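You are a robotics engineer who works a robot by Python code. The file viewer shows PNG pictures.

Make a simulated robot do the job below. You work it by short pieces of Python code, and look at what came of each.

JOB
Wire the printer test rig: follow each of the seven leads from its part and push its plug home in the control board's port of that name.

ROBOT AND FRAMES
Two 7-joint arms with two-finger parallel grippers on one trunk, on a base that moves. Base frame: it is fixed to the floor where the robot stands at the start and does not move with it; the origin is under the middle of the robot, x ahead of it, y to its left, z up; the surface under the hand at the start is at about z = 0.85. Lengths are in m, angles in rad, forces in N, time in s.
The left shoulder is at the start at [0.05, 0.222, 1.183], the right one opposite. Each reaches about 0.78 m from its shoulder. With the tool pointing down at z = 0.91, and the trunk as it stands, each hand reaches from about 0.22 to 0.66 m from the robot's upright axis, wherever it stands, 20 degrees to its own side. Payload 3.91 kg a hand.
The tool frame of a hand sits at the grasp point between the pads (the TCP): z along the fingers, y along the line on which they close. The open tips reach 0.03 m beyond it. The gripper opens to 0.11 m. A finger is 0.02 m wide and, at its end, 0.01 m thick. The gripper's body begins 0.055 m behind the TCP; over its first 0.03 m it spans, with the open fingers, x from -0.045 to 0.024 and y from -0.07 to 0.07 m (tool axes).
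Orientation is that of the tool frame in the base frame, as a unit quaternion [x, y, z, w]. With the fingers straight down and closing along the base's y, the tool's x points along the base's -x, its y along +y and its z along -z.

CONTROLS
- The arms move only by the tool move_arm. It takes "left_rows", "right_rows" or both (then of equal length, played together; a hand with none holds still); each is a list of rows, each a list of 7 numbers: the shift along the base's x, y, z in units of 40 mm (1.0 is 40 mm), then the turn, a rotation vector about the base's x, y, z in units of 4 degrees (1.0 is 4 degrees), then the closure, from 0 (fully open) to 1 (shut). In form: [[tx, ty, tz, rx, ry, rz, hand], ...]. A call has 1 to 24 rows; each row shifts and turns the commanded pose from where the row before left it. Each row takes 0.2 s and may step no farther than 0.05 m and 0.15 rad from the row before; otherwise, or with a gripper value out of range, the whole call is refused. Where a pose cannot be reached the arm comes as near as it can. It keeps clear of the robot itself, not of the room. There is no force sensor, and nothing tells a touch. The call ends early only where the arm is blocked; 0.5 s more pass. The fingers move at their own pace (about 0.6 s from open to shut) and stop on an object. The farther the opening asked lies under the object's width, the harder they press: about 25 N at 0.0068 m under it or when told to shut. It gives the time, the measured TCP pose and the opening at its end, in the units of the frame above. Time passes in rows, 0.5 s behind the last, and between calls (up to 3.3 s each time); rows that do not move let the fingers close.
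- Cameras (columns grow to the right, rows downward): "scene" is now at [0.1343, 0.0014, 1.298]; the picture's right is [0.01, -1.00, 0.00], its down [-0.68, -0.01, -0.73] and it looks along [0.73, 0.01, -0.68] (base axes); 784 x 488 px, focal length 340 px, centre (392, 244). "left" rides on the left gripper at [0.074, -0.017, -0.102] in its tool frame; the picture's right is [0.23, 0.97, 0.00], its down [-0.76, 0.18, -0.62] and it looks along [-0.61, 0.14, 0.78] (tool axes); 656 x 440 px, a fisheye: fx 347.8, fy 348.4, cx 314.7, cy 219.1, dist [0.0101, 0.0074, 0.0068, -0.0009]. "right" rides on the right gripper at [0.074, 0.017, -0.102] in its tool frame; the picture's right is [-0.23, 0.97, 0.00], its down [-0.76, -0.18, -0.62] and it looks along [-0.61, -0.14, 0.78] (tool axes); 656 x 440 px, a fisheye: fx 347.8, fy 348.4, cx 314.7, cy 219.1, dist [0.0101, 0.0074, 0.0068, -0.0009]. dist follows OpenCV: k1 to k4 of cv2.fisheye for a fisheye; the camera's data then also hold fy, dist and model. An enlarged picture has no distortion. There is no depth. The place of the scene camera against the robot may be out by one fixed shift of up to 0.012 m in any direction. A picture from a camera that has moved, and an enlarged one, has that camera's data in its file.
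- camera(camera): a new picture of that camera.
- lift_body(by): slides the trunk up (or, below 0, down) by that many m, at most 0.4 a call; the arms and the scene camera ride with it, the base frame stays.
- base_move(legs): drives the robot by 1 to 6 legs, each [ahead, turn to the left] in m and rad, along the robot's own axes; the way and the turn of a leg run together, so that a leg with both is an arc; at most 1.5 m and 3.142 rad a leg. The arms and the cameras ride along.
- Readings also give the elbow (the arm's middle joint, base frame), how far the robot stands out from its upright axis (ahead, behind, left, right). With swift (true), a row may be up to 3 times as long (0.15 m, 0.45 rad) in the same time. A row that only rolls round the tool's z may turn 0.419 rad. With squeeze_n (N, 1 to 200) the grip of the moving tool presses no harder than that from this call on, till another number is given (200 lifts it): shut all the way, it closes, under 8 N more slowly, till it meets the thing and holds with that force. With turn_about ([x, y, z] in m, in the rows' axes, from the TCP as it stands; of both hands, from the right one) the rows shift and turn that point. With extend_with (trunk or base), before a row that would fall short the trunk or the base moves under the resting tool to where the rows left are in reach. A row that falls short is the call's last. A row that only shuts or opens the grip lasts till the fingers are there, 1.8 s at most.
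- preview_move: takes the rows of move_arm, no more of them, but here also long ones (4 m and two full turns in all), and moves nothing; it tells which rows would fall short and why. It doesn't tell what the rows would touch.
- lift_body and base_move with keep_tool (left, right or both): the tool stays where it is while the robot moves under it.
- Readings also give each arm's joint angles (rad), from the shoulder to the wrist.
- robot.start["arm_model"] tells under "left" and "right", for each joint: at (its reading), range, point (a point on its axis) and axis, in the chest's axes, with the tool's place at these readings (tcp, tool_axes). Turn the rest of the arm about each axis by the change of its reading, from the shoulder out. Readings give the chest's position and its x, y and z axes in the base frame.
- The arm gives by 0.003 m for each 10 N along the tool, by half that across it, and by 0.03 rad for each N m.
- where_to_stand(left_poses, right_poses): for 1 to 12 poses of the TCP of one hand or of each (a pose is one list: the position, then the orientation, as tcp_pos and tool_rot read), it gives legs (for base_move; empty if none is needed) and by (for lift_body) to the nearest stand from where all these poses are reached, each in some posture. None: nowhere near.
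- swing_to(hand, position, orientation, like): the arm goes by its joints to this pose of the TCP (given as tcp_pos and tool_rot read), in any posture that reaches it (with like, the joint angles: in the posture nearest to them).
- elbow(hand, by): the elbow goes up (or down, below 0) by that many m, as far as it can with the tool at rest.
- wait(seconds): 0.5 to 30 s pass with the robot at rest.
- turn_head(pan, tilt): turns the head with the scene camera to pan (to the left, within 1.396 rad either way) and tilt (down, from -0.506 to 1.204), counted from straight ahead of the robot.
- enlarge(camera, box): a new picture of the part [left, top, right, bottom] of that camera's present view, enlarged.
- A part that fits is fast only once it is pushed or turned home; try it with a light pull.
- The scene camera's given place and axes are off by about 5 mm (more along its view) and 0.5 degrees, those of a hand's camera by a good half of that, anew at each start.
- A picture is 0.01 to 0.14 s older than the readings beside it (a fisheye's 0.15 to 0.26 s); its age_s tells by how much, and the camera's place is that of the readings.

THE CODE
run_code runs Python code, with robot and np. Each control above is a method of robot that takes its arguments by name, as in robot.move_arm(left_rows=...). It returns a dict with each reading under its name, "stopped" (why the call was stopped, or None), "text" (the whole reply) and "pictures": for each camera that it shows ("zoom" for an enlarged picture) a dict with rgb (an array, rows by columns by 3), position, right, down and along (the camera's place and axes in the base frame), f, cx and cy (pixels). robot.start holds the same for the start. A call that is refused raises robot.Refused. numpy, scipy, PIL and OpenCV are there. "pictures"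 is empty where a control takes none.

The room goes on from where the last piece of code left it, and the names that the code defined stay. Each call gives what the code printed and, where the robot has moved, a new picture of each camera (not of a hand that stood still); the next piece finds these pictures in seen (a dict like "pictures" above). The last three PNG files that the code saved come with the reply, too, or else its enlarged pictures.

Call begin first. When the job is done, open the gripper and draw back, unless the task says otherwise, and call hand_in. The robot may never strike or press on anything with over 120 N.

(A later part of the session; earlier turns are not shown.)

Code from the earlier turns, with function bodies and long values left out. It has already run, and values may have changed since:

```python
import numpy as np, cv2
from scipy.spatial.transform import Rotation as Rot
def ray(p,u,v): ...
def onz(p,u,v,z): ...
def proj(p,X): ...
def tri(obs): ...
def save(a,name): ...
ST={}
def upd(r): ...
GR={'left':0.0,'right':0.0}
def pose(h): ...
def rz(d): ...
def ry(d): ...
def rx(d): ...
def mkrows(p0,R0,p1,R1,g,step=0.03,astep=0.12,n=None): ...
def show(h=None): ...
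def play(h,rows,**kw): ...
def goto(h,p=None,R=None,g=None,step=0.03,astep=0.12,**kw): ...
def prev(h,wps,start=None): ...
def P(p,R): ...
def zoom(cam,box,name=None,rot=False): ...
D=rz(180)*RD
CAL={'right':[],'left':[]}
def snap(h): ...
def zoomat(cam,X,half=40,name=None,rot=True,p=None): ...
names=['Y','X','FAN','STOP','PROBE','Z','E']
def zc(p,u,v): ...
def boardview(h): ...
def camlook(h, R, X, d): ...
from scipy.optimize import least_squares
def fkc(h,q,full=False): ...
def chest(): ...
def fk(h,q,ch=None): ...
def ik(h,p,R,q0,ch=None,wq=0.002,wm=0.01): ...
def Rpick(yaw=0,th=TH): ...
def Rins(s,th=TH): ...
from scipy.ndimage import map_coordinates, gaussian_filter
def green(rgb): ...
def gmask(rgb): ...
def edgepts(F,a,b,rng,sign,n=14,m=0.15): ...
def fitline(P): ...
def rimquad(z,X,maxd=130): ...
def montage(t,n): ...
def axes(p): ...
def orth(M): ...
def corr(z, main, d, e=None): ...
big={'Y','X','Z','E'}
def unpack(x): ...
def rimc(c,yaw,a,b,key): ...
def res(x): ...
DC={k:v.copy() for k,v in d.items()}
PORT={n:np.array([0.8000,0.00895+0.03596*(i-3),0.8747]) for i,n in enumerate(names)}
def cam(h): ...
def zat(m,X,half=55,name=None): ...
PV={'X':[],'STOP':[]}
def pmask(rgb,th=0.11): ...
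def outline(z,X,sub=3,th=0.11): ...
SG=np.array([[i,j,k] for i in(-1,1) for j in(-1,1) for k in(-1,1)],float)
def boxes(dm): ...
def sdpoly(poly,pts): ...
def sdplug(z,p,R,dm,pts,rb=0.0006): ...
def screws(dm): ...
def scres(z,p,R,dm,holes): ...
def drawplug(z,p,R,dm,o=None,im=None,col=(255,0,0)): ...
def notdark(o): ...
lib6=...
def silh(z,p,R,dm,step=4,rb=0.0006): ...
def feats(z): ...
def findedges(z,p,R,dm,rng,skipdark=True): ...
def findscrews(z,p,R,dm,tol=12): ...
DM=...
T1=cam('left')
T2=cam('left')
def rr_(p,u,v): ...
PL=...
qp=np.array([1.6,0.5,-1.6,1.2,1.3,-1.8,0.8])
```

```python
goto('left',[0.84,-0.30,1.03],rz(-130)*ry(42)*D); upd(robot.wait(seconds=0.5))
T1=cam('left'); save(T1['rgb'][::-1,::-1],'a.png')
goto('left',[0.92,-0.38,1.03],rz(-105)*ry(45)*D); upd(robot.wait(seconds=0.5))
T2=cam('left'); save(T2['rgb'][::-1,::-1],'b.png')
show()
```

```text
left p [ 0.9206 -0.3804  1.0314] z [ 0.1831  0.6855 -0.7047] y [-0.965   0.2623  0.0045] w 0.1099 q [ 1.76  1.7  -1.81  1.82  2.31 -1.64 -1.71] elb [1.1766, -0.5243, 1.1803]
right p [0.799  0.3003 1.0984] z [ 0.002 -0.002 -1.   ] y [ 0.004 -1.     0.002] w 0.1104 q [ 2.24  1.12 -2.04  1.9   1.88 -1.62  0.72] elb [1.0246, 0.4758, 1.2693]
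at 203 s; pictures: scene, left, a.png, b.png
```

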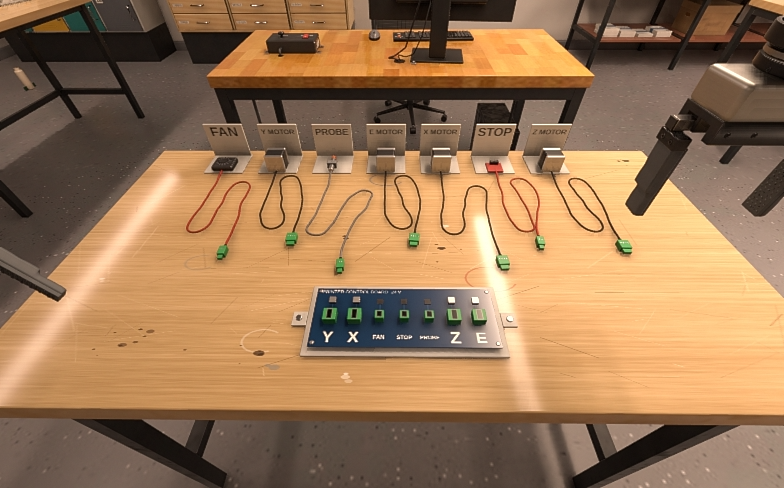

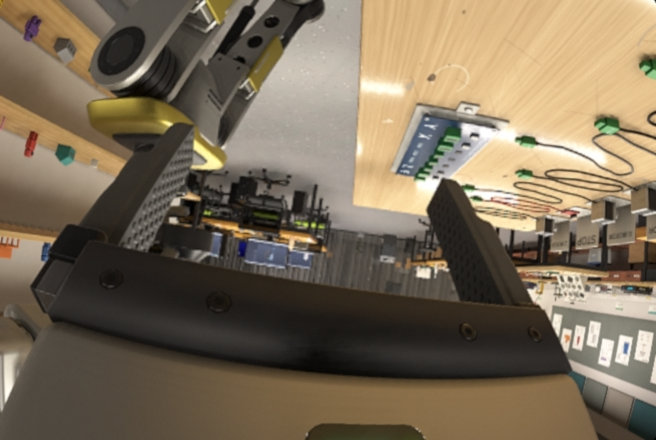

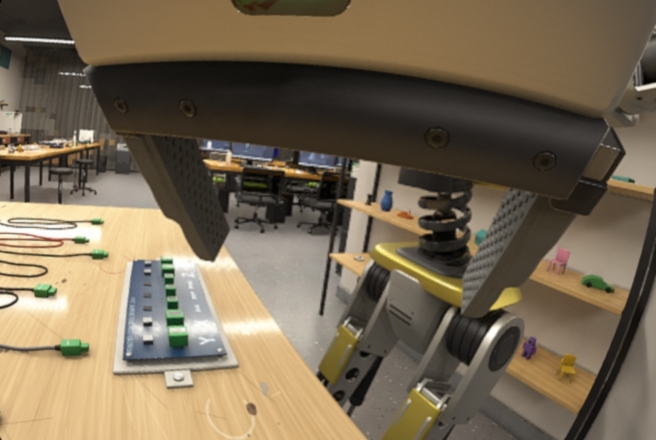

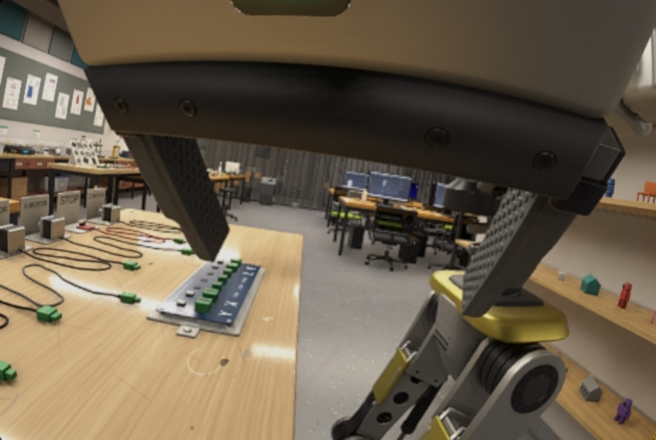

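```python
goto('left',[0.84,-0.33,1.08],rz(-60)*D); goto('left',[0.82,-0.33,1.10],D); upd(robot.wait(seconds=0.5))
lib7=r'''
RIM={n:((0.00832,0.00433) if n in big else (0.00531,0.00432)) for n in names}
def portobs(m,ns,half=55,maxd=130):
    obs=[]
    for n in ns:
        u,v=proj(m,PORT[n])[0]
        if m['h']!='scene' and not(12<u<644 and 12<v<310): continue
        z=zat(m,PORT[n],half); r=rimquad(z,PORT[n],maxd)
        if r is None or r[1]>0.5: continue
        q=r[0]; W=np.array([onz(z,*c,PORT[n][2]) for c in q]); c=W.mean(0)
        key=[(int(w[0]>c[0]),int(w[1]>c[1])) for w in W]
        if len(set(key))<4 or abs(c[1]-PORT[n][1])>0.016: continue
        ex=np.abs(W-c).mean(0)
        if abs(ex[0]-RIM[n][0])>0.0008 or abs(ex[1]-RIM[n][1])>0.0012: continue
        obs.append((n,z,q,key))
    return obs
def locate(m,obs,sp=0.001,sr=0.002):
    def f(e):
        out=[]
        for n,z,q,key in obs:
            zz=corr(z['rawz'],m['raw'],DC[m['h']],e); out.append((proj(zz,rimc(PORT[n],0,*RIM[n],key))-q).ravel()/0.35)
        out.append(e/np.array([sp]*3+[sr]*3)); return np.concatenate(out)
    s=least_squares(f,np.zeros(6),loss='soft_l1',x_scale=0.001)
    o=corr(m['raw'],m['raw'],DC[m['h']],s.x); o.update(raw=m['raw'],h=m['h'],e=s.x,tcp=m.get('tcp'),rms=np.sqrt(np.mean(s.fun[:-6]**2))*0.35 if len(obs) else None)
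    return o
def ortho(ps,z=0.852,x0=0.30,x1=0.90,y0=-0.5,y1=0.5,res=0.0008,grid=True):
    xs=np.arange(x0,x1,res);ys=np.arange(y0,y1,res);Xg,Yg=np.meshgrid(xs,ys,indexing='ij')
    Pts=np.stack([Xg.ravel(),Yg.ravel(),np.full(Xg.size,z)],1); out=np.zeros(Xg.shape+(3,),np.uint8)
    for p in ps:
        uv=proj(p,Pts).reshape(Xg.shape+(2,)).astype(np.float32); H,W=p['rgb'].shape[:2]
        ok=(uv[...,0]>=0)&(uv[...,0]<W-1)&(uv[...,1]>=0)&(uv[...,1]<H-1)
        out[ok]=cv2.remap(p['rgb'],uv[...,0],uv[...,1],cv2.INTER_LINEAR)[ok]
    if grid:
        for x in np.arange(np.ceil(x0*10)/10,x1,0.1):
            r=int(round((x-x0)/res)); out[r,::4]=(0,0,255); cv2.putText(out,'%.1f'%x,(2,r+12),0,0.45,(0,0,255),1)
        for y in np.arange(np.ceil(y0*10)/10,y1,0.1):
            c=int(round((y-y0)/res)); out[::4,c]=(0,0,255); cv2.putText(out,'%.1f'%y,(c+2,out.shape[0]-4),0,0.45,(0,0,255),1)
    return out
def tablemap(name='map.png',m=None):
    m=m or cam('scene'); ps=[m]+[zat(m,[x,y,0.85],hf) for x,y,hf in[(0.5,-0.25,135),(0.5,0.27,135),(0.5,0.0,120),(0.72,-0.2,135),(0.72,0.22,135)]]
    im=ortho(ps); save(im,name); return im
'''
open('lib7.py','w').write(lib7); exec(lib7)
m=cam('scene'); ob=portobs(m,names,45); print([o[0] for o in ob])
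m2=locate(m,ob,0.006,0.008); print(m2['e'],m2['rms'])
M=orth(axes(m['raw'])); DC['scene']=np.r_[M.T@m2['e'][:3],M.T@m2['e'][3:]]
MAP0=tablemap()
```

```text
['Y', 'X', 'FAN', 'STOP', 'PROBE', 'Z', 'E']
[ 0.002   0.0018 -0.0046 -0.0051  0.0078  0.0015] 0.12134768730071087
at 208 s; pictures: scene, left, map.png
```

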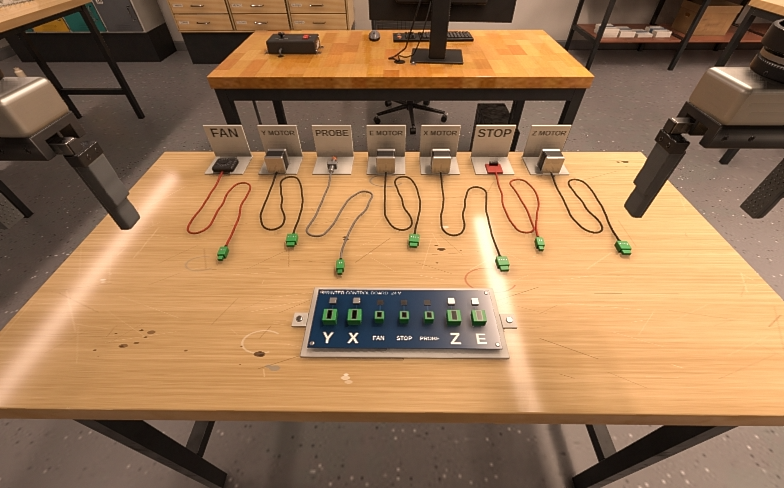

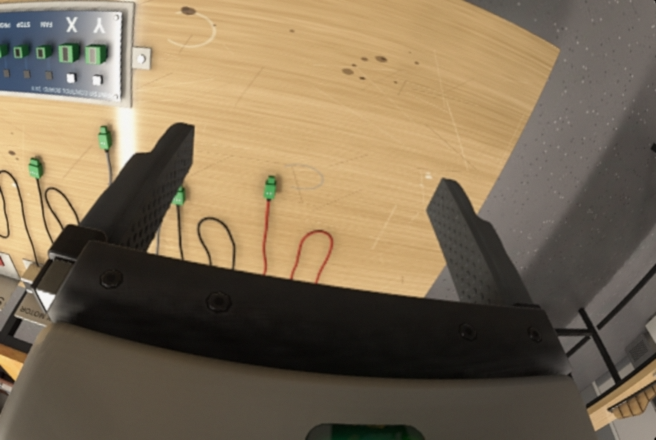

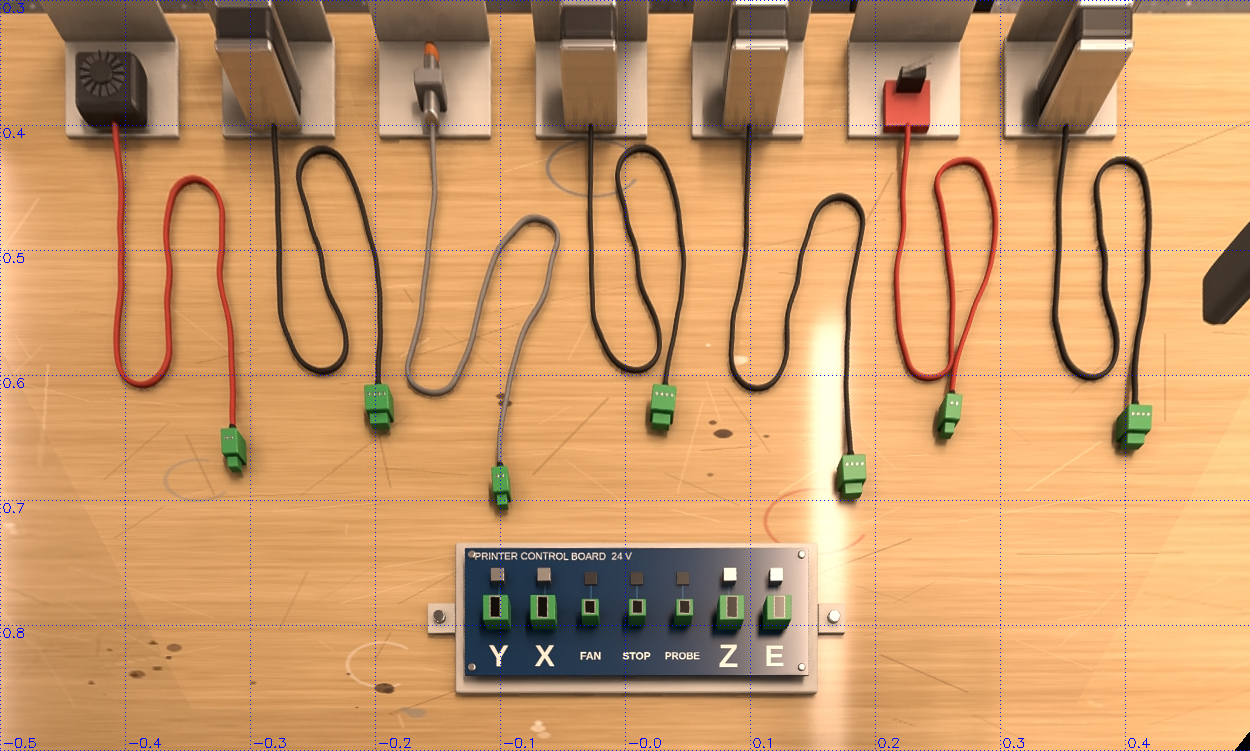

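```python
ims=[]
for h in('left','right'):
    m=cam(h); p_,R_=m['tcp']
    for sy in(-1,1):
        z=zat(m,p_+R_.apply([0,sy*0.055,0.015]),55); im=z['rgb'].copy()
        X=np.array([[0.01,0.055,-0.01],[0.01,0.055,0.03],[-0.01,0.055,0.03],[-0.01,0.055,-0.01]])*[1,sy,1]
        uv=proj(z,p_+R_.apply(X)); cv2.polylines(im,[np.round(uv).astype(np.int32)],False,(255,0,0),1,cv2.LINE_AA)
        ims.append(im)
save(montage(ims,2),'a.png')
qi=np.array([1.2,0.6,-1.6,1.8,1.6,-0.8,0])
for bx in(1.12,1.10,1.08):
  for hd in(0,-10,-20):
    ch=(np.array([bx,-0.005,1.185]),rz(180+hd).as_matrix())
    q,e,mg=ik('left',[0.70-0.028,-0.098,0.88],Rpick(0,45),qp,ch)
    q2,e2,mg2=ik('left',PORT['PROBE']+[0,-0.024,0.03],Rins(-1,45),qi,ch)
    print(bx,hd,'pick',round(e,3),round(mg,2),np.round(q,1),'ins',round(e2,3),round(mg2,2),np.round(q2,1))
```

```text
1.12 0 pick 0.0 0.15 [ 1.4  0.  -2.   0.6  2.3 -1.9  0.5] ins 0.0 0.42 [ 1.2  0.7 -1.7  2.1  1.2 -0.7 -0.2]
1.12 -10 pick 0.0 0.28 [ 1.4  0.4 -2.   1.   2.2 -1.7  0.7] ins 0.0 0.28 [ 1.1  0.9 -1.6  2.2  1.1 -0.7 -0. ]
1.12 -20 pick 0.0 0.33 [ 1.4  0.7 -1.9  1.2  2.2 -1.7  0.8] ins 0.0 0.15 [ 1.   1.1 -1.5  2.4  0.9 -0.6  0.1]
1.1 0 pick 0.0 0.23 [ 1.4  0.1 -2.   0.8  2.3 -1.8  0.6] ins 0.0 0.35 [ 1.1  0.7 -1.6  2.2  1.1 -0.7 -0.1]
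1.1 -10 pick 0.0 0.31 [ 1.4  0.5 -1.9  1.1  2.2 -1.7  0.8] ins 0.0 0.22 [ 1.   0.9 -1.6  2.3  1.  -0.7  0.1]
1.1 -20 pick 0.0 0.35 [ 1.3  0.8 -1.8  1.4  2.1 -1.7  0.9] ins 0.0 0.09 [ 0.9  1.1 -1.5  2.4  0.8 -0.7  0.2]
1.08 0 pick 0.0 0.28 [ 1.4  0.2 -2.   1.   2.2 -1.7  0.7] ins 0.0 0.29 [ 1.1  0.7 -1.6  2.2  1.  -0.7 -0. ]
1.08 -10 pick 0.0 0.33 [ 1.4  0.5 -1.9  1.2  2.1 -1.7  0.8] ins 0.0 0.16 [ 1.   0.9 -1.6  2.4  0.9 -0.7  0.1]
1.08 -20 pick 0.0 0.37 [ 1.3  0.8 -1.7  1.5  2.1 -1.6  0.9] ins 0.0 0.04 [ 0.8  1.1 -1.5  2.5  0.7 -0.7  0.3]
at 208 s; pictures: a.png
```

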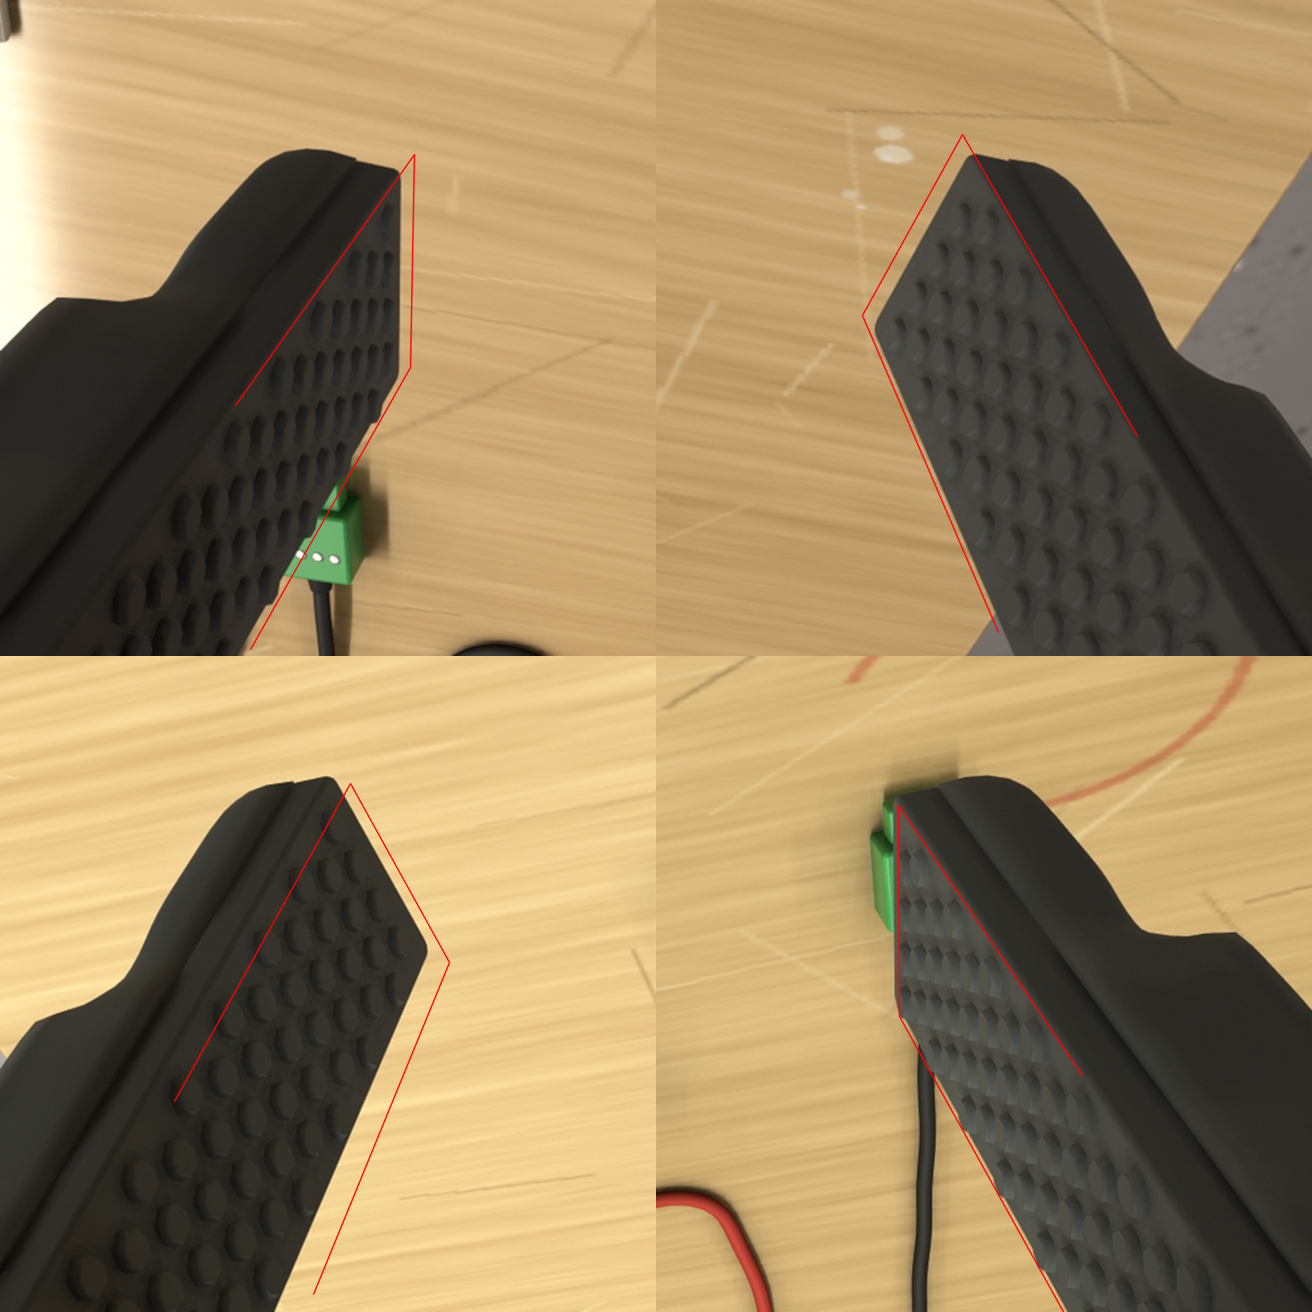

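```python
lib8=r'''
def pdm(n): return DM[4 if n in big else 2]
def fitplug(zs,p0,R0,dm,rngs=(14,8,5,3,2.5),sp=(0.01,0.01,0.01),sr=(0.2,0.2,0.2),es=0.0,skipdark=True):
    # sp, sr: prior widths about p0, R0 in base axes
    x=np.zeros(6+3*len(zs)); sg=np.r_[sp,sr]
    def PR(x): return p0+x[:3],Rot.from_rotvec(x[3:6])*R0
    for it,rng in enumerate(rngs):
        p,R=PR(x); E=x[6:].reshape(-1,3)
        ed=[findedges(z,p+e,R,dm,rng,skipdark) for z,e in zip(zs,E)]
        sc=[findscrews(z,p+e,R,dm,max(8,min(rng*1.5,18))) if rng<10 else [] for z,e in zip(zs,E)]
        def f(x):
            p,R=PR(x); out=[]
            for z,o,s_,e in zip(zs,ed,sc,x[6:].reshape(-1,3)):
                if len(o): out.append(sdplug(z,p+e,R,dm,o))
                out.append(2*scres(z,p+e,R,dm,s_))
            r=np.concatenate(out); c=max(0.5,rng/6); r=np.sign(r)*c*np.sqrt(np.log1p((r/c)**2))
            return np.r_[r,1.5*x[:6]/sg,1.5*x[6:]/max(es,1e-6)]
        s=least_squares(f,x,x_scale=np.r_[[1e-3]*3,[0.03]*3,[1e-3]*(3*len(zs))]); x=s.x
    p,R=PR(x); E=x[6:].reshape(-1,3)
    r=np.concatenate([sdplug(z,p+e,R,dm,o) for z,o,e in zip(zs,ed,E) if len(o)])
    info=dict(n=[len(o) for o in ed],ns=[len(o) for o in sc],med=round(float(np.median(np.abs(r))),2),inl=int((np.abs(r)<0.8).sum()),E=E,ed=ed)
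    return p,R,info
def overlay(zs,p,R,dm,info,name='a.png',w=218):
    t=[]
    for z,o,e in zip(zs,info['ed'],info['E']):
        im=drawplug(z,p+e,R,dm,{'pts':o}); H,W=im.shape[:2]; u=proj(z,p)[0].astype(int); u=np.clip(u,w,[W-w,H-w])
        c=im[u[1]-w:u[1]+w,u[0]-w:u[0]+w]; t.append(c if z['h']=='scene' else c[::-1,::-1])
    save(np.hstack(t),name)
ZP=0.8553
def findflat(n,h,X0,yaw0=0,name='a.png',coarse=True):
    m=cam(h); X0=np.array([X0[0],X0[1],ZP]); dm=pdm(n); z=zat(m,X0-rz(yaw0).apply([0.006,0,0]),55); best=None
    starts=[(X0,yaw0)]
    if coarse:
        o=outline(z,X0); yy,xx=np.nonzero(o['mask']); c=onz(z,xx.mean(),yy.mean(),ZP+0.0005)
        starts=[(np.r_[c[:2],ZP]+rz(yaw0+dy).apply([0.0072,0,0]),yaw0+dy) for dy in(0,-12,12)]
    for X,yw in starts:
        p,R,info=fitplug([z],X,rz(yw),dm,(20,12,8,5,3,2.5),sp=(0.01,0.01,0.0006),sr=(0.01,0.01,0.3))
        if best is None or info['inl']>best[2]['inl']: best=(p,R,info)
    p,R,info=best; overlay([z],p,R,dm,info,name); eu=R.as_euler('ZYX',degrees=True)
    print(n,'plug',p,'yaw,pitch,roll',eu,{k:info[k] for k in('n','ns','med','inl')})
    return p,float(eu[0])
TH=45; TA,TN=-0.0075,0.0030
def graspose(p,yaw,th=None):
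    th=th or TH; R=Rpick(yaw,th); tip=np.array([p[0],p[1],ZP])+rz(yaw).apply([TA,0,TN])
    return tip-R.apply([0,0,0.03]),R
def opening(w): return float(1-w/0.11)
def grip(h,g,n=1,**kw):
    GR[h]=g; return play(h,[[0,0,0,0,0,0,g]]*n,**kw)
def shift(h,d,rv=(0,0,0),n=None,step=0.01,about=None,**kw):
    d=np.array(d,float);rv=np.array(rv,float)
    n=n or max(1,int(np.ceil(max(np.linalg.norm(d)/step,np.linalg.norm(rv)/0.06))))
    if about is not None: kw['turn_about']=list(map(float,np.array(about)-pose(h)[0]))
    return play(h,[list(map(float,list(d/n/0.04)+list(np.degrees(rv)/n/4)+[GR[h]]))]*n,**kw)
def rest(t=0.5): return upd(robot.wait(seconds=t))
def base(legs,**kw):
    r=upd(robot.base_move(legs=[[float(a),float(b)] for a,b in legs],**kw)); print('base',r['stopped'],ST['robot x, y, heading']); return r
'''
open('lib8.py','w').write(lib8); exec(lib8)
base([[0.10,-0.01]])
upd(robot.turn_head(pan=0,tilt=1.0))
gp,gR=graspose([0.70,-0.099],0)
r=prev('left',[([0.72,-0.15,1.0],ry(-20)*D),(gp+[0,0,0.05],gR),(gp,gR)])
if 'every row' in r['text']:
    goto('left',[0.72,-0.15,1.0],ry(-20)*D,g=opening(0.034)); goto('left',gp+[0,0,0.05],gR); rest()
    pp,yw=findflat('PROBE','left',[0.70,-0.099])
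show()
```

```text
base None [1.1037, -0.0083, -3.14]
every row is in reach
PROBE plug [ 0.7013 -0.0984  0.8556] yaw,pitch,roll [3.9348 0.1874 0.5895] {'n': [157], 'ns': [2], 'med': 0.42, 'inl': 112}
left p [ 0.671  -0.0978  0.9299] z [ 0.7017 -0.0004 -0.7125] y [-0.0048 -1.     -0.0041] w 0.0345 q [ 1.44  0.2  -1.77  0.92  2.12 -1.9   0.74] elb [0.7592, -0.2687, 1.1376]
right p [0.7017 0.3036 1.0985] z [ 0.002 -0.002 -1.   ] y [-0.008 -1.     0.002] w 0.1104 q [ 2.25  1.12 -2.04  1.89  1.89 -1.63  0.72] elb [0.9323, 0.4755, 1.2654]
at 214 s; pictures: scene, right, left, a.png
```

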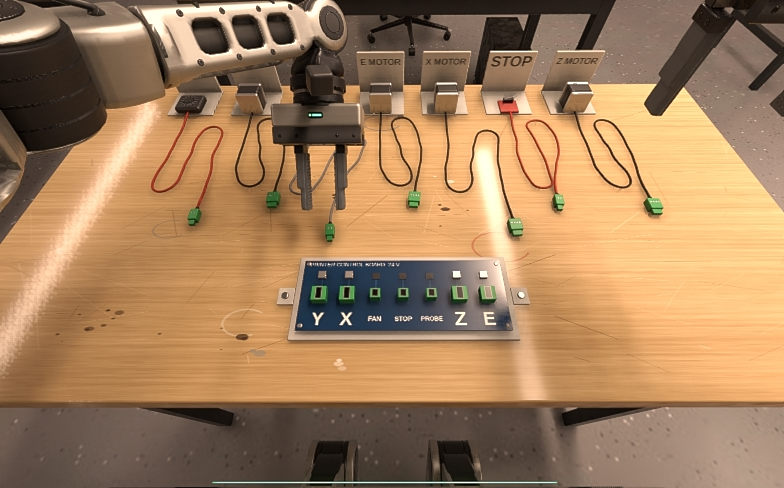

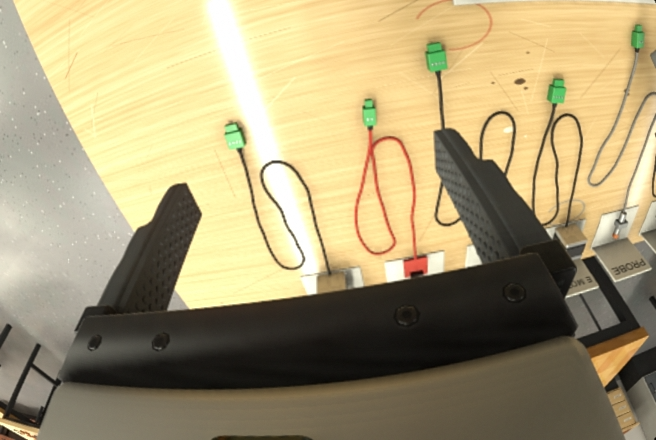

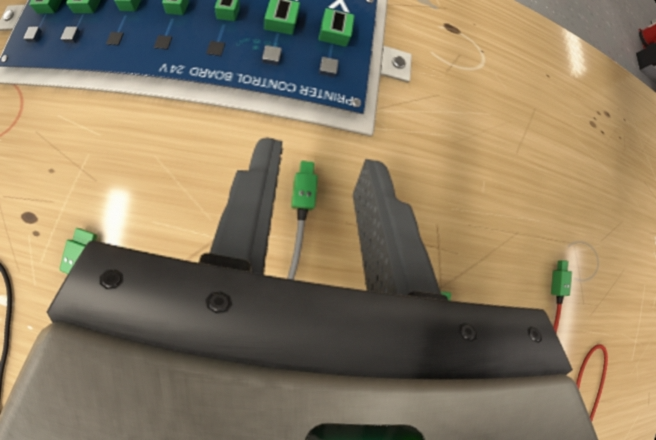

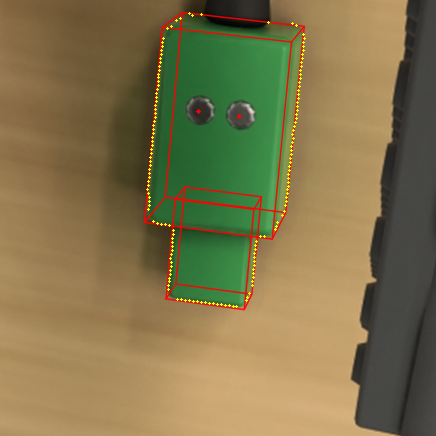

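```python
Ro=Rins(1,40)
r=prev('right',[([0.70,0.22,1.02],rz(45)*ry(20)*D),([0.68,0.10,0.95],Ro)])
goto('right',[0.70,0.22,1.02],rz(45)*ry(20)*D); goto('right',[0.68,0.10,0.95],Ro)
gp,gR=graspose(pp,yw)
goto('left',gp+[0,0,0.012],gR,step=0.012); rest()
pp,yw=findflat('PROBE','left',pp,yw,coarse=False)
mr=cam('right'); zat(mr,[0.64,-0.1,0.88],100,'b.png')
show()
```

```text
every row is in reach
PROBE plug [ 0.7    -0.0978  0.8555] yaw,pitch,roll [3.7946 0.2414 0.9692] {'n': [172], 'ns': [2], 'med': 0.31, 'inl': 146}
left p [ 0.6721 -0.101   0.8933] z [ 0.7063  0.0474 -0.7063] y [ 0.0701 -0.9975  0.0031] w 0.0345 q [ 1.36  0.19 -1.77  0.85  2.09 -1.85  0.74] elb [0.7643, -0.2642, 1.115]
right p [0.6791 0.1016 0.9513] z [ 0.0029 -0.6479 -0.7617] y [ 1.     -0.0047  0.0078] w 0.1104 q [ 1.57  0.91 -1.87  1.86  2.06 -0.76 -0.92] elb [0.8546, 0.44, 1.1772]
at 220 s; pictures: scene, right, left, a.png, b.png
```

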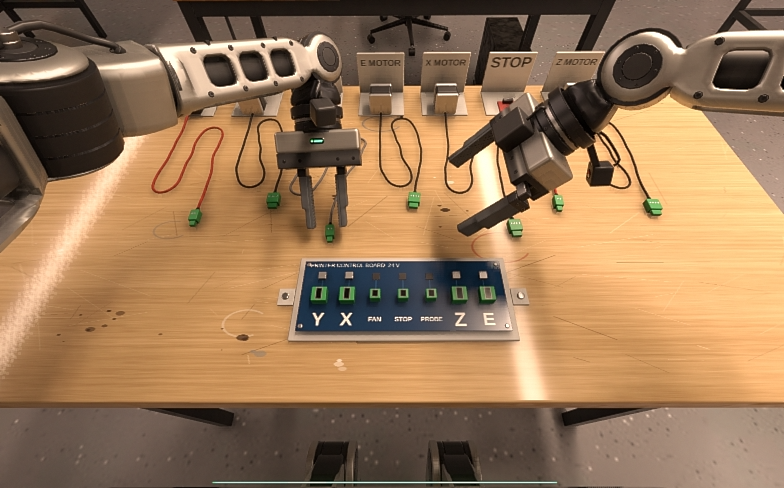

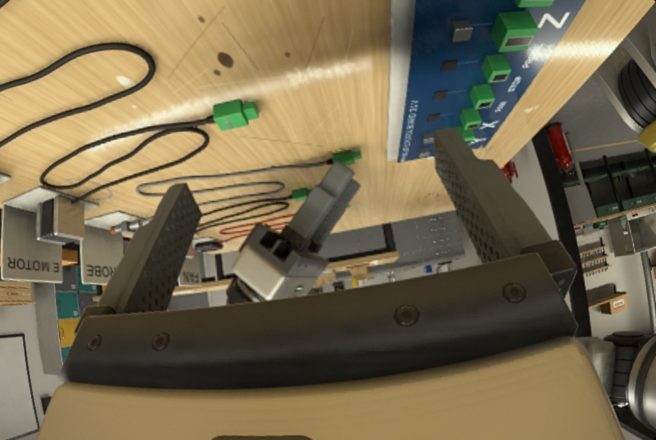

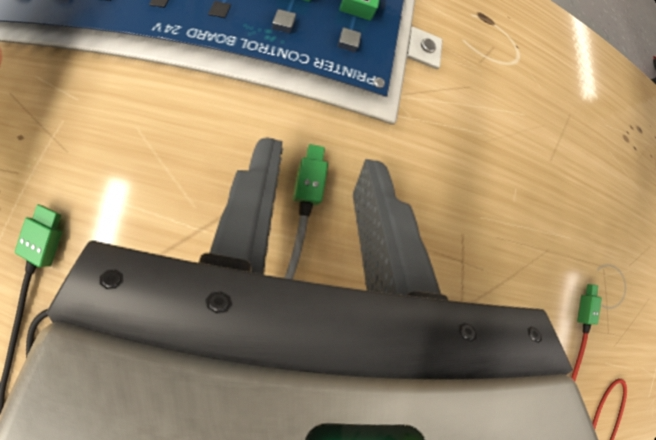

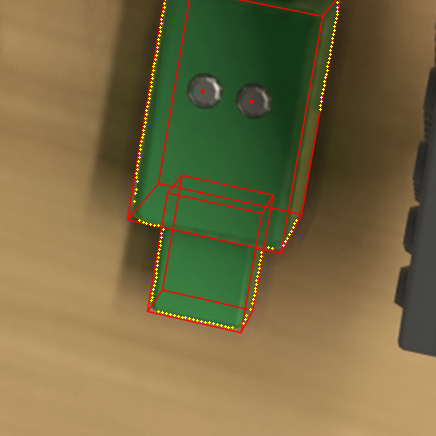

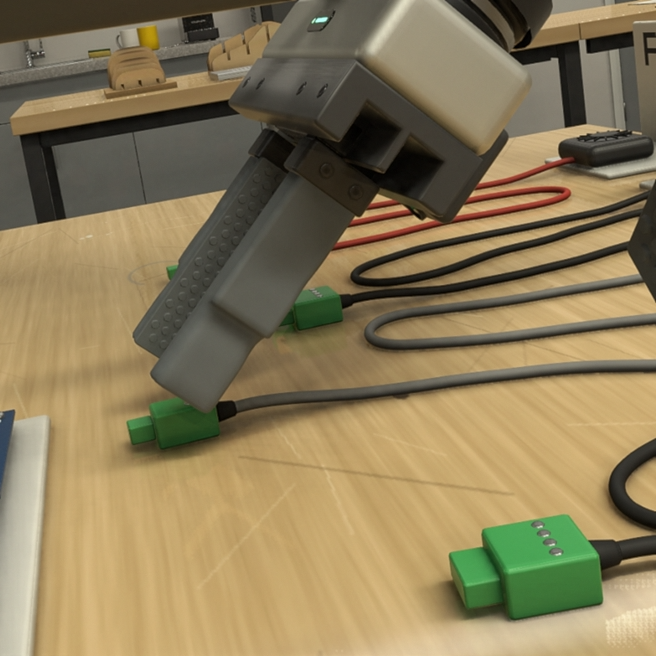

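```python
gp,gR=graspose(pp,yw)
goto('left',gp,gR,step=0.004); rest()
mr=cam('right'); za=zat(mr,[0.69,-0.1,0.86],45)
show('left')
grip('left',1.0,1,squeeze_n=200); rest()
show('left')
mr=cam('right'); zb=zat(mr,[0.69,-0.1,0.86],45)
shift('left',[0,0,0.03],step=0.008); rest()
mr=cam('right'); zc=zat(mr,[0.69,-0.1,0.89],45)
save(np.hstack([z['rgb'][::-1,::-1][100:556,100:556] for z in(za,zb,zc)]),'b.png')
ml=cam('left'); pt,Rt=ml['tcp']
p0=np.array([pp[0],pp[1],ZP])+[0,0,0.03]
zl=zat(ml,p0-[0.006,0,0],55)
p1,R1,info=fitplug([zl,zc],p0,rz(yw),pdm('PROBE'),es=0.001)
print(p1,R1.as_euler('ZYX',degrees=True),{k:info[k] for k in('n','ns','med','inl','E')})
overlay([zl,zc],p1,R1,pdm('PROBE'),info)
HP=(Rt.inv().apply(p1+info['E'][0]-pt),Rt.inv()*R1); print(HP[0],HP[1].as_matrix())
```

```text
left p [ 0.6709 -0.0978  0.8801] z [ 0.7098  0.0434 -0.7031] y [ 0.0638 -0.998   0.0028] w 0.0345 q [ 1.33  0.16 -1.78  0.79  2.07 -1.85  0.7 ] elb [0.7635, -0.2569, 1.1087]
left p [ 0.6709 -0.0978  0.8801] z [ 0.7098  0.0434 -0.7031] y [ 0.0638 -0.998   0.0028] w 0.0119 q [ 1.33  0.16 -1.78  0.79  2.07 -1.85  0.7 ] elb [0.7635, -0.2569, 1.1087]
[ 0.6997 -0.0983  0.8856] [ 4.316  -0.1606  0.4937] {'n': [93, 76], 'ns': [2, 0], 'med': 0.12, 'inl': 151, 'E': array([[ 0.0004,  0.0003, -0.0003],
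       [-0.0004, -0.0003,  0.0003]])}
[0.0026 0.001  0.0372] [[ 0.7056 -0.0019  0.7086]
 [-0.0133 -0.9999  0.0107]
 [ 0.7085 -0.017  -0.7055]]
at 224 s; pictures: scene, left, b.png, a.png
```

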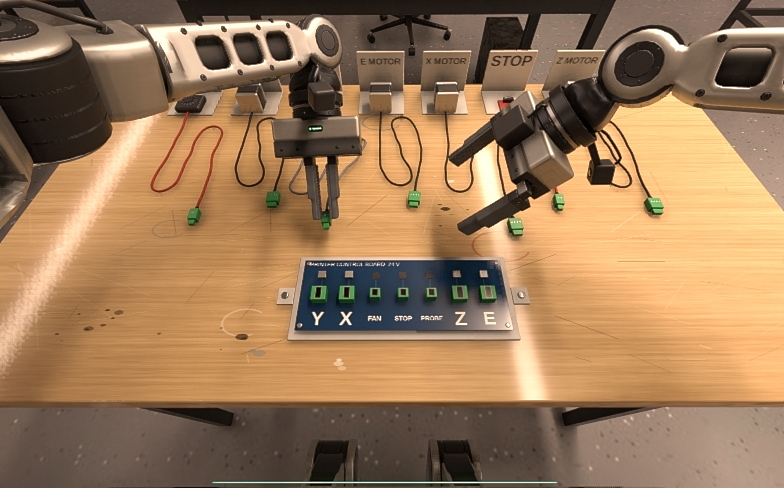

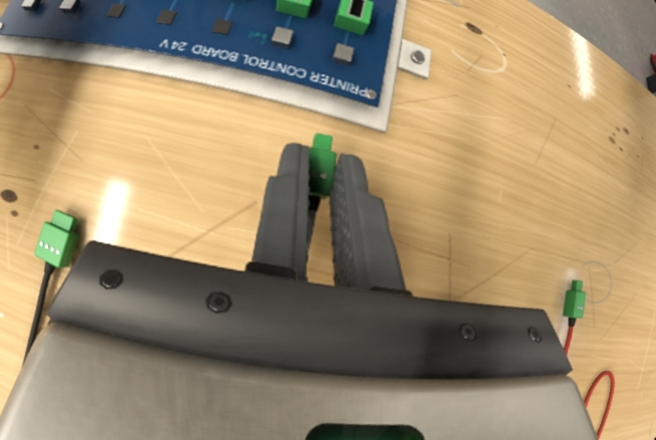

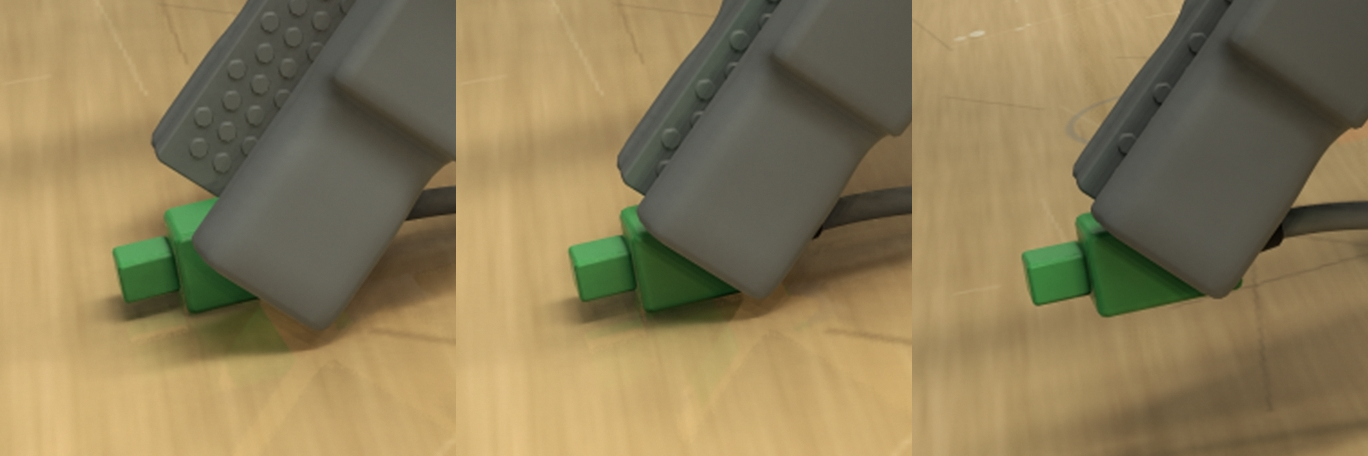

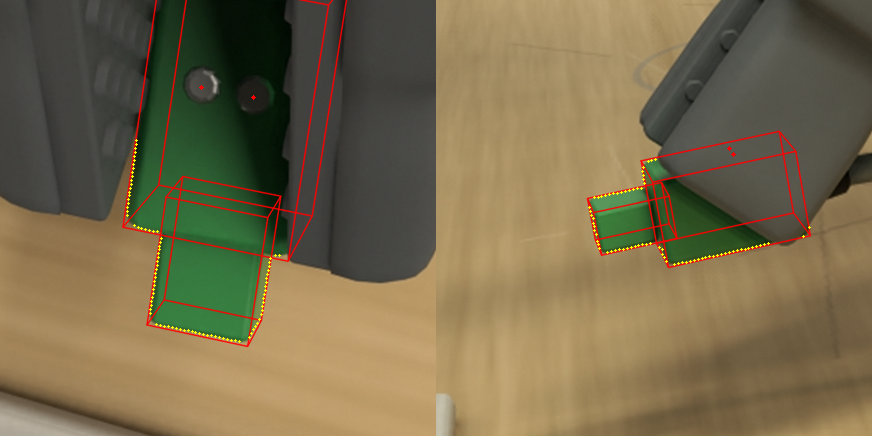

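```python
def toolfor(pp_,Rp,HP):
    R=Rp*HP[1].inv(); return np.array(pp_)-R.apply(HP[0]),R
def plugnow(h,HP):
    p,R=pose(h); return p+R.apply(HP[0]),R*HP[1]
def obspose(h,X,yaw,tilt=35,d=0.24):
    R=rz(yaw)*ry(tilt)*D; s=1 if h=='right' else -1
    c=np.array([0.074,0.017*s,-0.102]); dirv=np.array([-0.52,-0.11*s,0.85]); dirv/=np.linalg.norm(dirv)
    return np.array(X)-R.apply(c+d*dirv),R
op=obspose('right',PORT['PROBE']+[0,0,0.005],140,25,0.26); print(op[0])
r1=prev('right',[([0.68,0.18,0.98],rz(110)*ry(30)*D),op])
W=[toolfor([0.72,-0.08,0.92],ry(30),HP),toolfor([0.76,-0.02,0.93],rz(-45)*ry(60),HP),toolfor(PORT['PROBE']+[0,0,0.04],rz(-90)*ry(90),HP)]
r2=prev('left',W)
if 'every row' in r1['text'] and 'every row' in r2['text']:
    goto('right',[0.68,0.18,0.98],rz(110)*ry(30)*D); goto('right',*op)
    for w in W:
        r=goto('left',*w,step=0.015,astep=0.08)
        if r['stopped']: break
    rest()
show(); print(plugnow('left',HP)[0])
```

```text
[0.7268 0.1214 0.9613]
every row is in reach
every row is in reach
left p [0.7995 0.0213 0.9447] z [-0.0229  0.707  -0.7069] y [-0.9997 -0.016   0.0164] w 0.0119 q [ 1.51  0.63 -1.93  2.24  1.11 -0.52  0.2 ] elb [0.8017, -0.3881, 1.1637]
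right p [0.7276 0.1202 0.9597] z [ 0.3181 -0.2737 -0.9077] y [ 0.6435  0.7654 -0.0053] w 0.1104 q [ 1.65  0.76 -1.85  1.82  2.02 -1.27 -1.51] elb [0.8207, 0.4091, 1.201]
[0.7977 0.0457 0.9166]
at 235 s; pictures: scene, right, left
```

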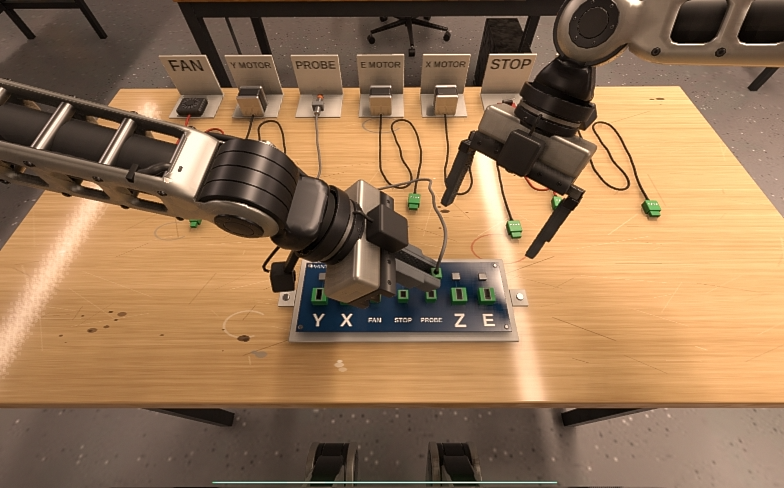

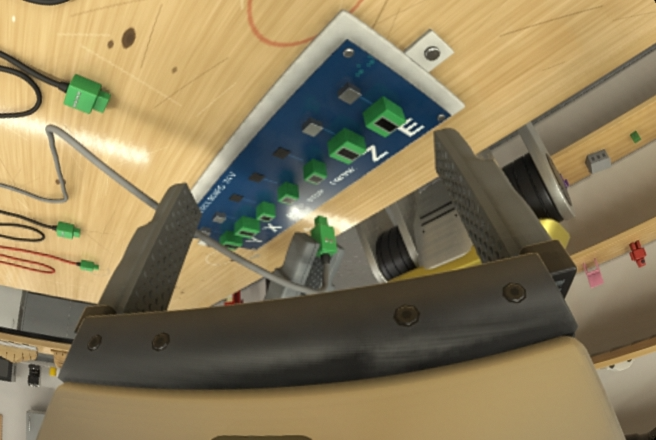

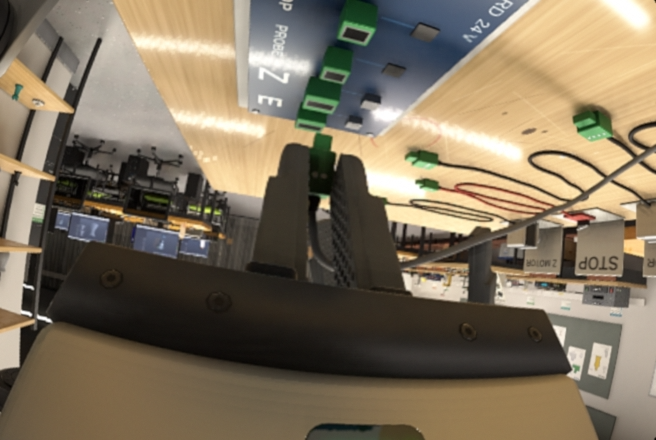

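```python
def other(h): return 'left' if h=='right' else 'right'
def measure(h,n,HP,cams=None,name='a.png',rngs=(14,8,5,3,2.5),es=0.0003,verbose=True,p0R0=None):
    cams=cams or [h,other(h)]; zs=[]; dm=pdm(n); ms=[]
    for c in cams:
        m=cam(c); ob=portobs(m,[k for k in names if k not in DONE],45 if c=='scene' else 55)
        m2=locate(m,ob); ms.append(m2)
        if verbose: print(' ',c,[o[0] for o in ob],'e',m2['e']*1000,'rms',m2['rms'])
    pt,Rt=pose(h); e=ms[0]['e'] if cams[0]==h else np.zeros(6); Re=Rot.from_rotvec(e[3:]); c0=np.array(ms[0]['raw']['position'])
    pt=c0+Re.apply(pt-c0)+e[:3]; Rt=Re*Rt
    p0,R0=(pt+Rt.apply(HP[0]),Rt*HP[1]) if p0R0 is None else p0R0
    for m2 in ms: zs.append(zat(m2,p0-R0.apply([0.002,0,0]),45 if m2['h']=='scene' else 55))
    p,R,info=fitplug(zs,p0,R0,dm,rngs,sp=(0.003,)*3,sr=(0.06,)*3,es=es)
    overlay(zs,p,R,dm,info,name)
    HPn=(Rt.inv().apply(p-pt),Rt.inv()*R)
    s=1 if R.apply([0,0,1])[1]>0 else -1; Rg=rz(90*s)*ry(90)
    rv=(Rg*R.inv()).as_rotvec(); tip=p+R.apply([dm[3],0,0])
    if verbose:
        print('  fit',{k:info[k] for k in('n','ns','med','inl')},'E',info['E'].ravel()*1000)
        print('  in-hand change mm',(HPn[0]-HP[0])*1000,'deg',np.degrees((HPn[1]*HP[1].inv()).as_rotvec()))
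    print(' tip-port mm',(tip-PORT[n])*1000,'shoulder',(p-PORT[n])*1000,'turn needed deg',np.degrees(rv))
    return dict(p=p,R=R,tip=tip,rv=rv,HP=HPn,zs=zs,info=info,pt=pt,ms=ms)
DONE=[]
M1=measure('left','PROBE',HP)
```

```text
left ['STOP', 'PROBE', 'Z', 'E'] e [ 0.2849 -0.3077  0.0053 -1.4299 -0.3329  0.2222] rms 0.4631905724587359
  right ['X', 'FAN', 'STOP', 'PROBE', 'Z', 'E'] e [ 0.0944 -1.2311  0.5398  1.3917 -3.3825  0.6089] rms 0.4231634983148348
  fit {'n': [8, 69], 'ns': [0, 0], 'med': 0.27, 'inl': 59} E [-0.1162 -0.024  -0.0007  0.1119  0.0503  0.0098]
  in-hand change mm [-2.5121  0.4207  1.2204] deg [-0.9479 -0.2552 -1.5935]
 tip-port mm [-2.4437  3.1343 34.3598] shoulder [-2.485   3.0861 42.5595] turn needed deg [-0.3316  0.2945 -2.1076]
at 235 s; pictures: a.png
```

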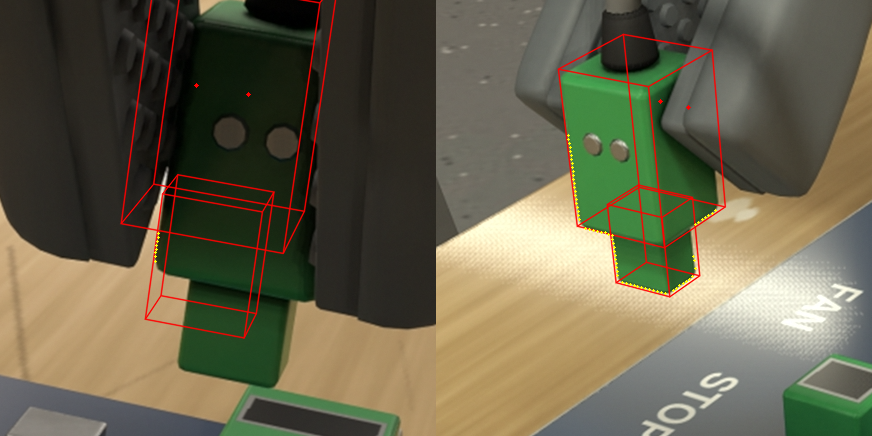

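```python
for z in M1['zs']:
    r=z['rawz'];m=z['main']['raw']
    print(z['h'],r['position'],m['position'],r['along'],m['along'],r['right'],m['right'],r['f'],r['cx'],r['cy'],z['tcp'][0])
for i in range(4):
    r=upd(robot.camera(camera='left')); print(r['time_s'],r['left_tcp_pos'],r['left_tool_rot'],r['pictures']['left']['position'],r['chest position'])
print(r.keys())
```

```text
left [ 0.8204 -0.103   0.9644] [ 0.8204 -0.103   0.9644] [-0.1581  0.9801 -0.1204] [-0.1581  0.9801 -0.1204] [-0.9738 -0.1749 -0.1459] [-0.9738 -0.1749 -0.1459] 1981.5 259.6 667.3 [0.7995 0.0213 0.9447]
right [0.6533 0.2059 1.021 ] [0.6533 0.2059 1.021 ] [ 0.581  -0.677  -0.4519] [ 0.581  -0.677  -0.4519] [0.7845 0.6137 0.0894] [0.7845 0.6137 0.0894] 2030.9 295.7 249.8 [0.7276 0.1202 0.9597]
Traceback (most recent call last):
  File "code41", line 6, in <module>
    r=upd(robot.camera(camera='left')); print(r['time_s'],r['left_tcp_pos'],r['left_tool_rot'],r['pictures']['left']['position'],r['chest position'])
                                              ~^^^^^^^^^^
KeyError: 'time_s'
at 235 s; pictures: none, as the robot has not moved
```

```python
zs=M1['zs']; ms=M1['ms']; dm=pdm('PROBE')
pt,Rt=pose('left'); e=ms[0]['e']; Re=Rot.from_rotvec(e[3:]); c0=np.array(ms[0]['raw']['position']); pt=c0+Re.apply(pt-c0)+e[:3]; Rt=Re*Rt
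p0,R0=pt+Rt.apply(HP[0]),Rt*HP[1]
ed=[findedges(z,p0,R0,dm,14) for z in zs]
overlay(zs,p0,R0,dm,dict(ed=ed,E=np.zeros((2,3))))
print([len(a) for a in ed])
```

```text
[5, 48]
at 235 s; pictures: a.png
```

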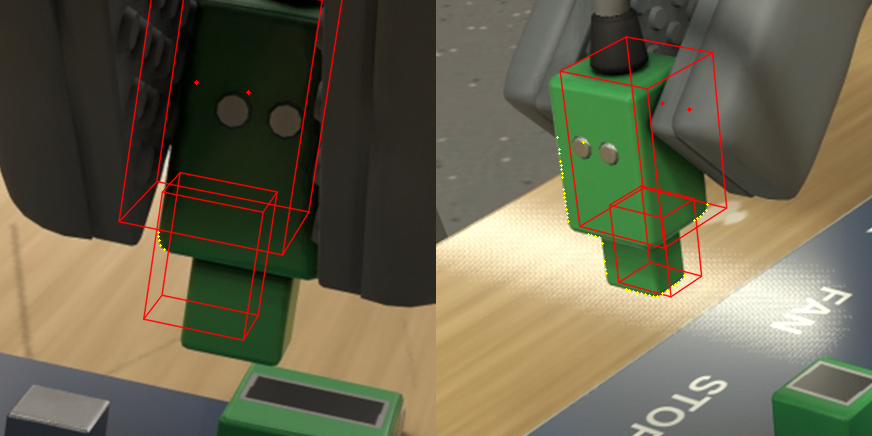

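```python
CT={}
for h in CAL:
    a=[];rs=[]
    for p,zs_ in CAL[h]:
        pt_,Rt_=p['tcp']; a.append(Rt_.inv().apply(np.array(p['position'])-pt_)); rs.append(Rt_.inv()*Rot.from_matrix(orth(axes(p))))
    a=np.array(a); Rm=Rot.concatenate(rs).mean()
    print(h); print(np.c_[a*1000,np.array([(r*Rm.inv()).as_rotvec() for r in rs])*1000]); print(a.mean(0),Rm.as_matrix().T)
    CT[h]=(a.mean(0),Rm)
for m in (ml,ms[0]):
    pt_,Rt_=m['tcp']; print(Rt_.inv().apply(np.array(m['raw']['position'])-pt_)*1000,((Rt_.inv()*Rot.from_matrix(orth(axes(m['raw']))))*CT['left'][1].inv()).as_rotvec()*1000)
```

```text
right
[[  73.3967   17.3337 -103.5344    0.9252    0.9135    0.4809]
 [  72.7324   16.1221  -99.8491    2.6255   -0.5822   -0.3936]
 [  73.5648   16.9442 -102.3646    0.0881   -1.4151   -0.8807]
 [  73.5359   18.6776 -102.1242    1.782    -1.1936    0.6248]
 [  72.7037   15.8931 -102.7825   -1.0422   -0.9115    1.1975]
 [  73.7973   17.849  -101.8819   -0.9843   -0.4332   -0.5667]
 [  73.3921   17.4457 -103.0063   -0.428     0.8999    0.9524]
 [  74.6177   17.2839 -102.0727   -3.0854   -0.2622    0.1477]
 [  73.3798   17.1547 -102.5565    0.1192    2.9845   -1.5622]]
[ 0.0735  0.0172 -0.1022] [[-0.2274  0.9738 -0.0006]
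 [-0.7616 -0.1783 -0.6231]
 [-0.6068 -0.1413  0.7822]]
left
[[  73.5     -16.9056 -102.7664   -1.5796    2.0694    1.9887]
 [  75.0056  -17.6633 -102.4534    0.618     0.723     0.2078]
 [  74.8113  -15.245  -102.36      0.2192    1.0609    1.1372]
 [  75.7046  -18.4386 -102.4507    0.247    -3.0705   -1.2363]
 [  72.9175  -18.8441 -102.0112    1.5467   -1.7917   -0.7744]
 [  73.5999  -18.0496 -102.6661    1.4613   -0.8018    1.3186]
 [  74.5316  -18.9838 -101.9044   -1.3284    1.3826   -2.4189]
 [  72.3559  -17.1176 -101.6682   -0.1431   -1.1779   -2.0886]
 [  74.5367  -13.927  -101.4436   -1.0413    1.6059    1.8658]]
[ 0.0741 -0.0172 -0.1022] [[ 0.227   0.9739 -0.0008]
 [-0.7619  0.177  -0.623 ]
 [-0.6066  0.142   0.7822]]
[  72.9086  -15.9446 -103.2158] [ 0.256  -3.399  -1.5884]
[  73.9529  -18.5882 -102.2782] [ 2.2408 -1.5992 -0.186 ]
at 235 s; pictures: none, as the robot has not moved
```

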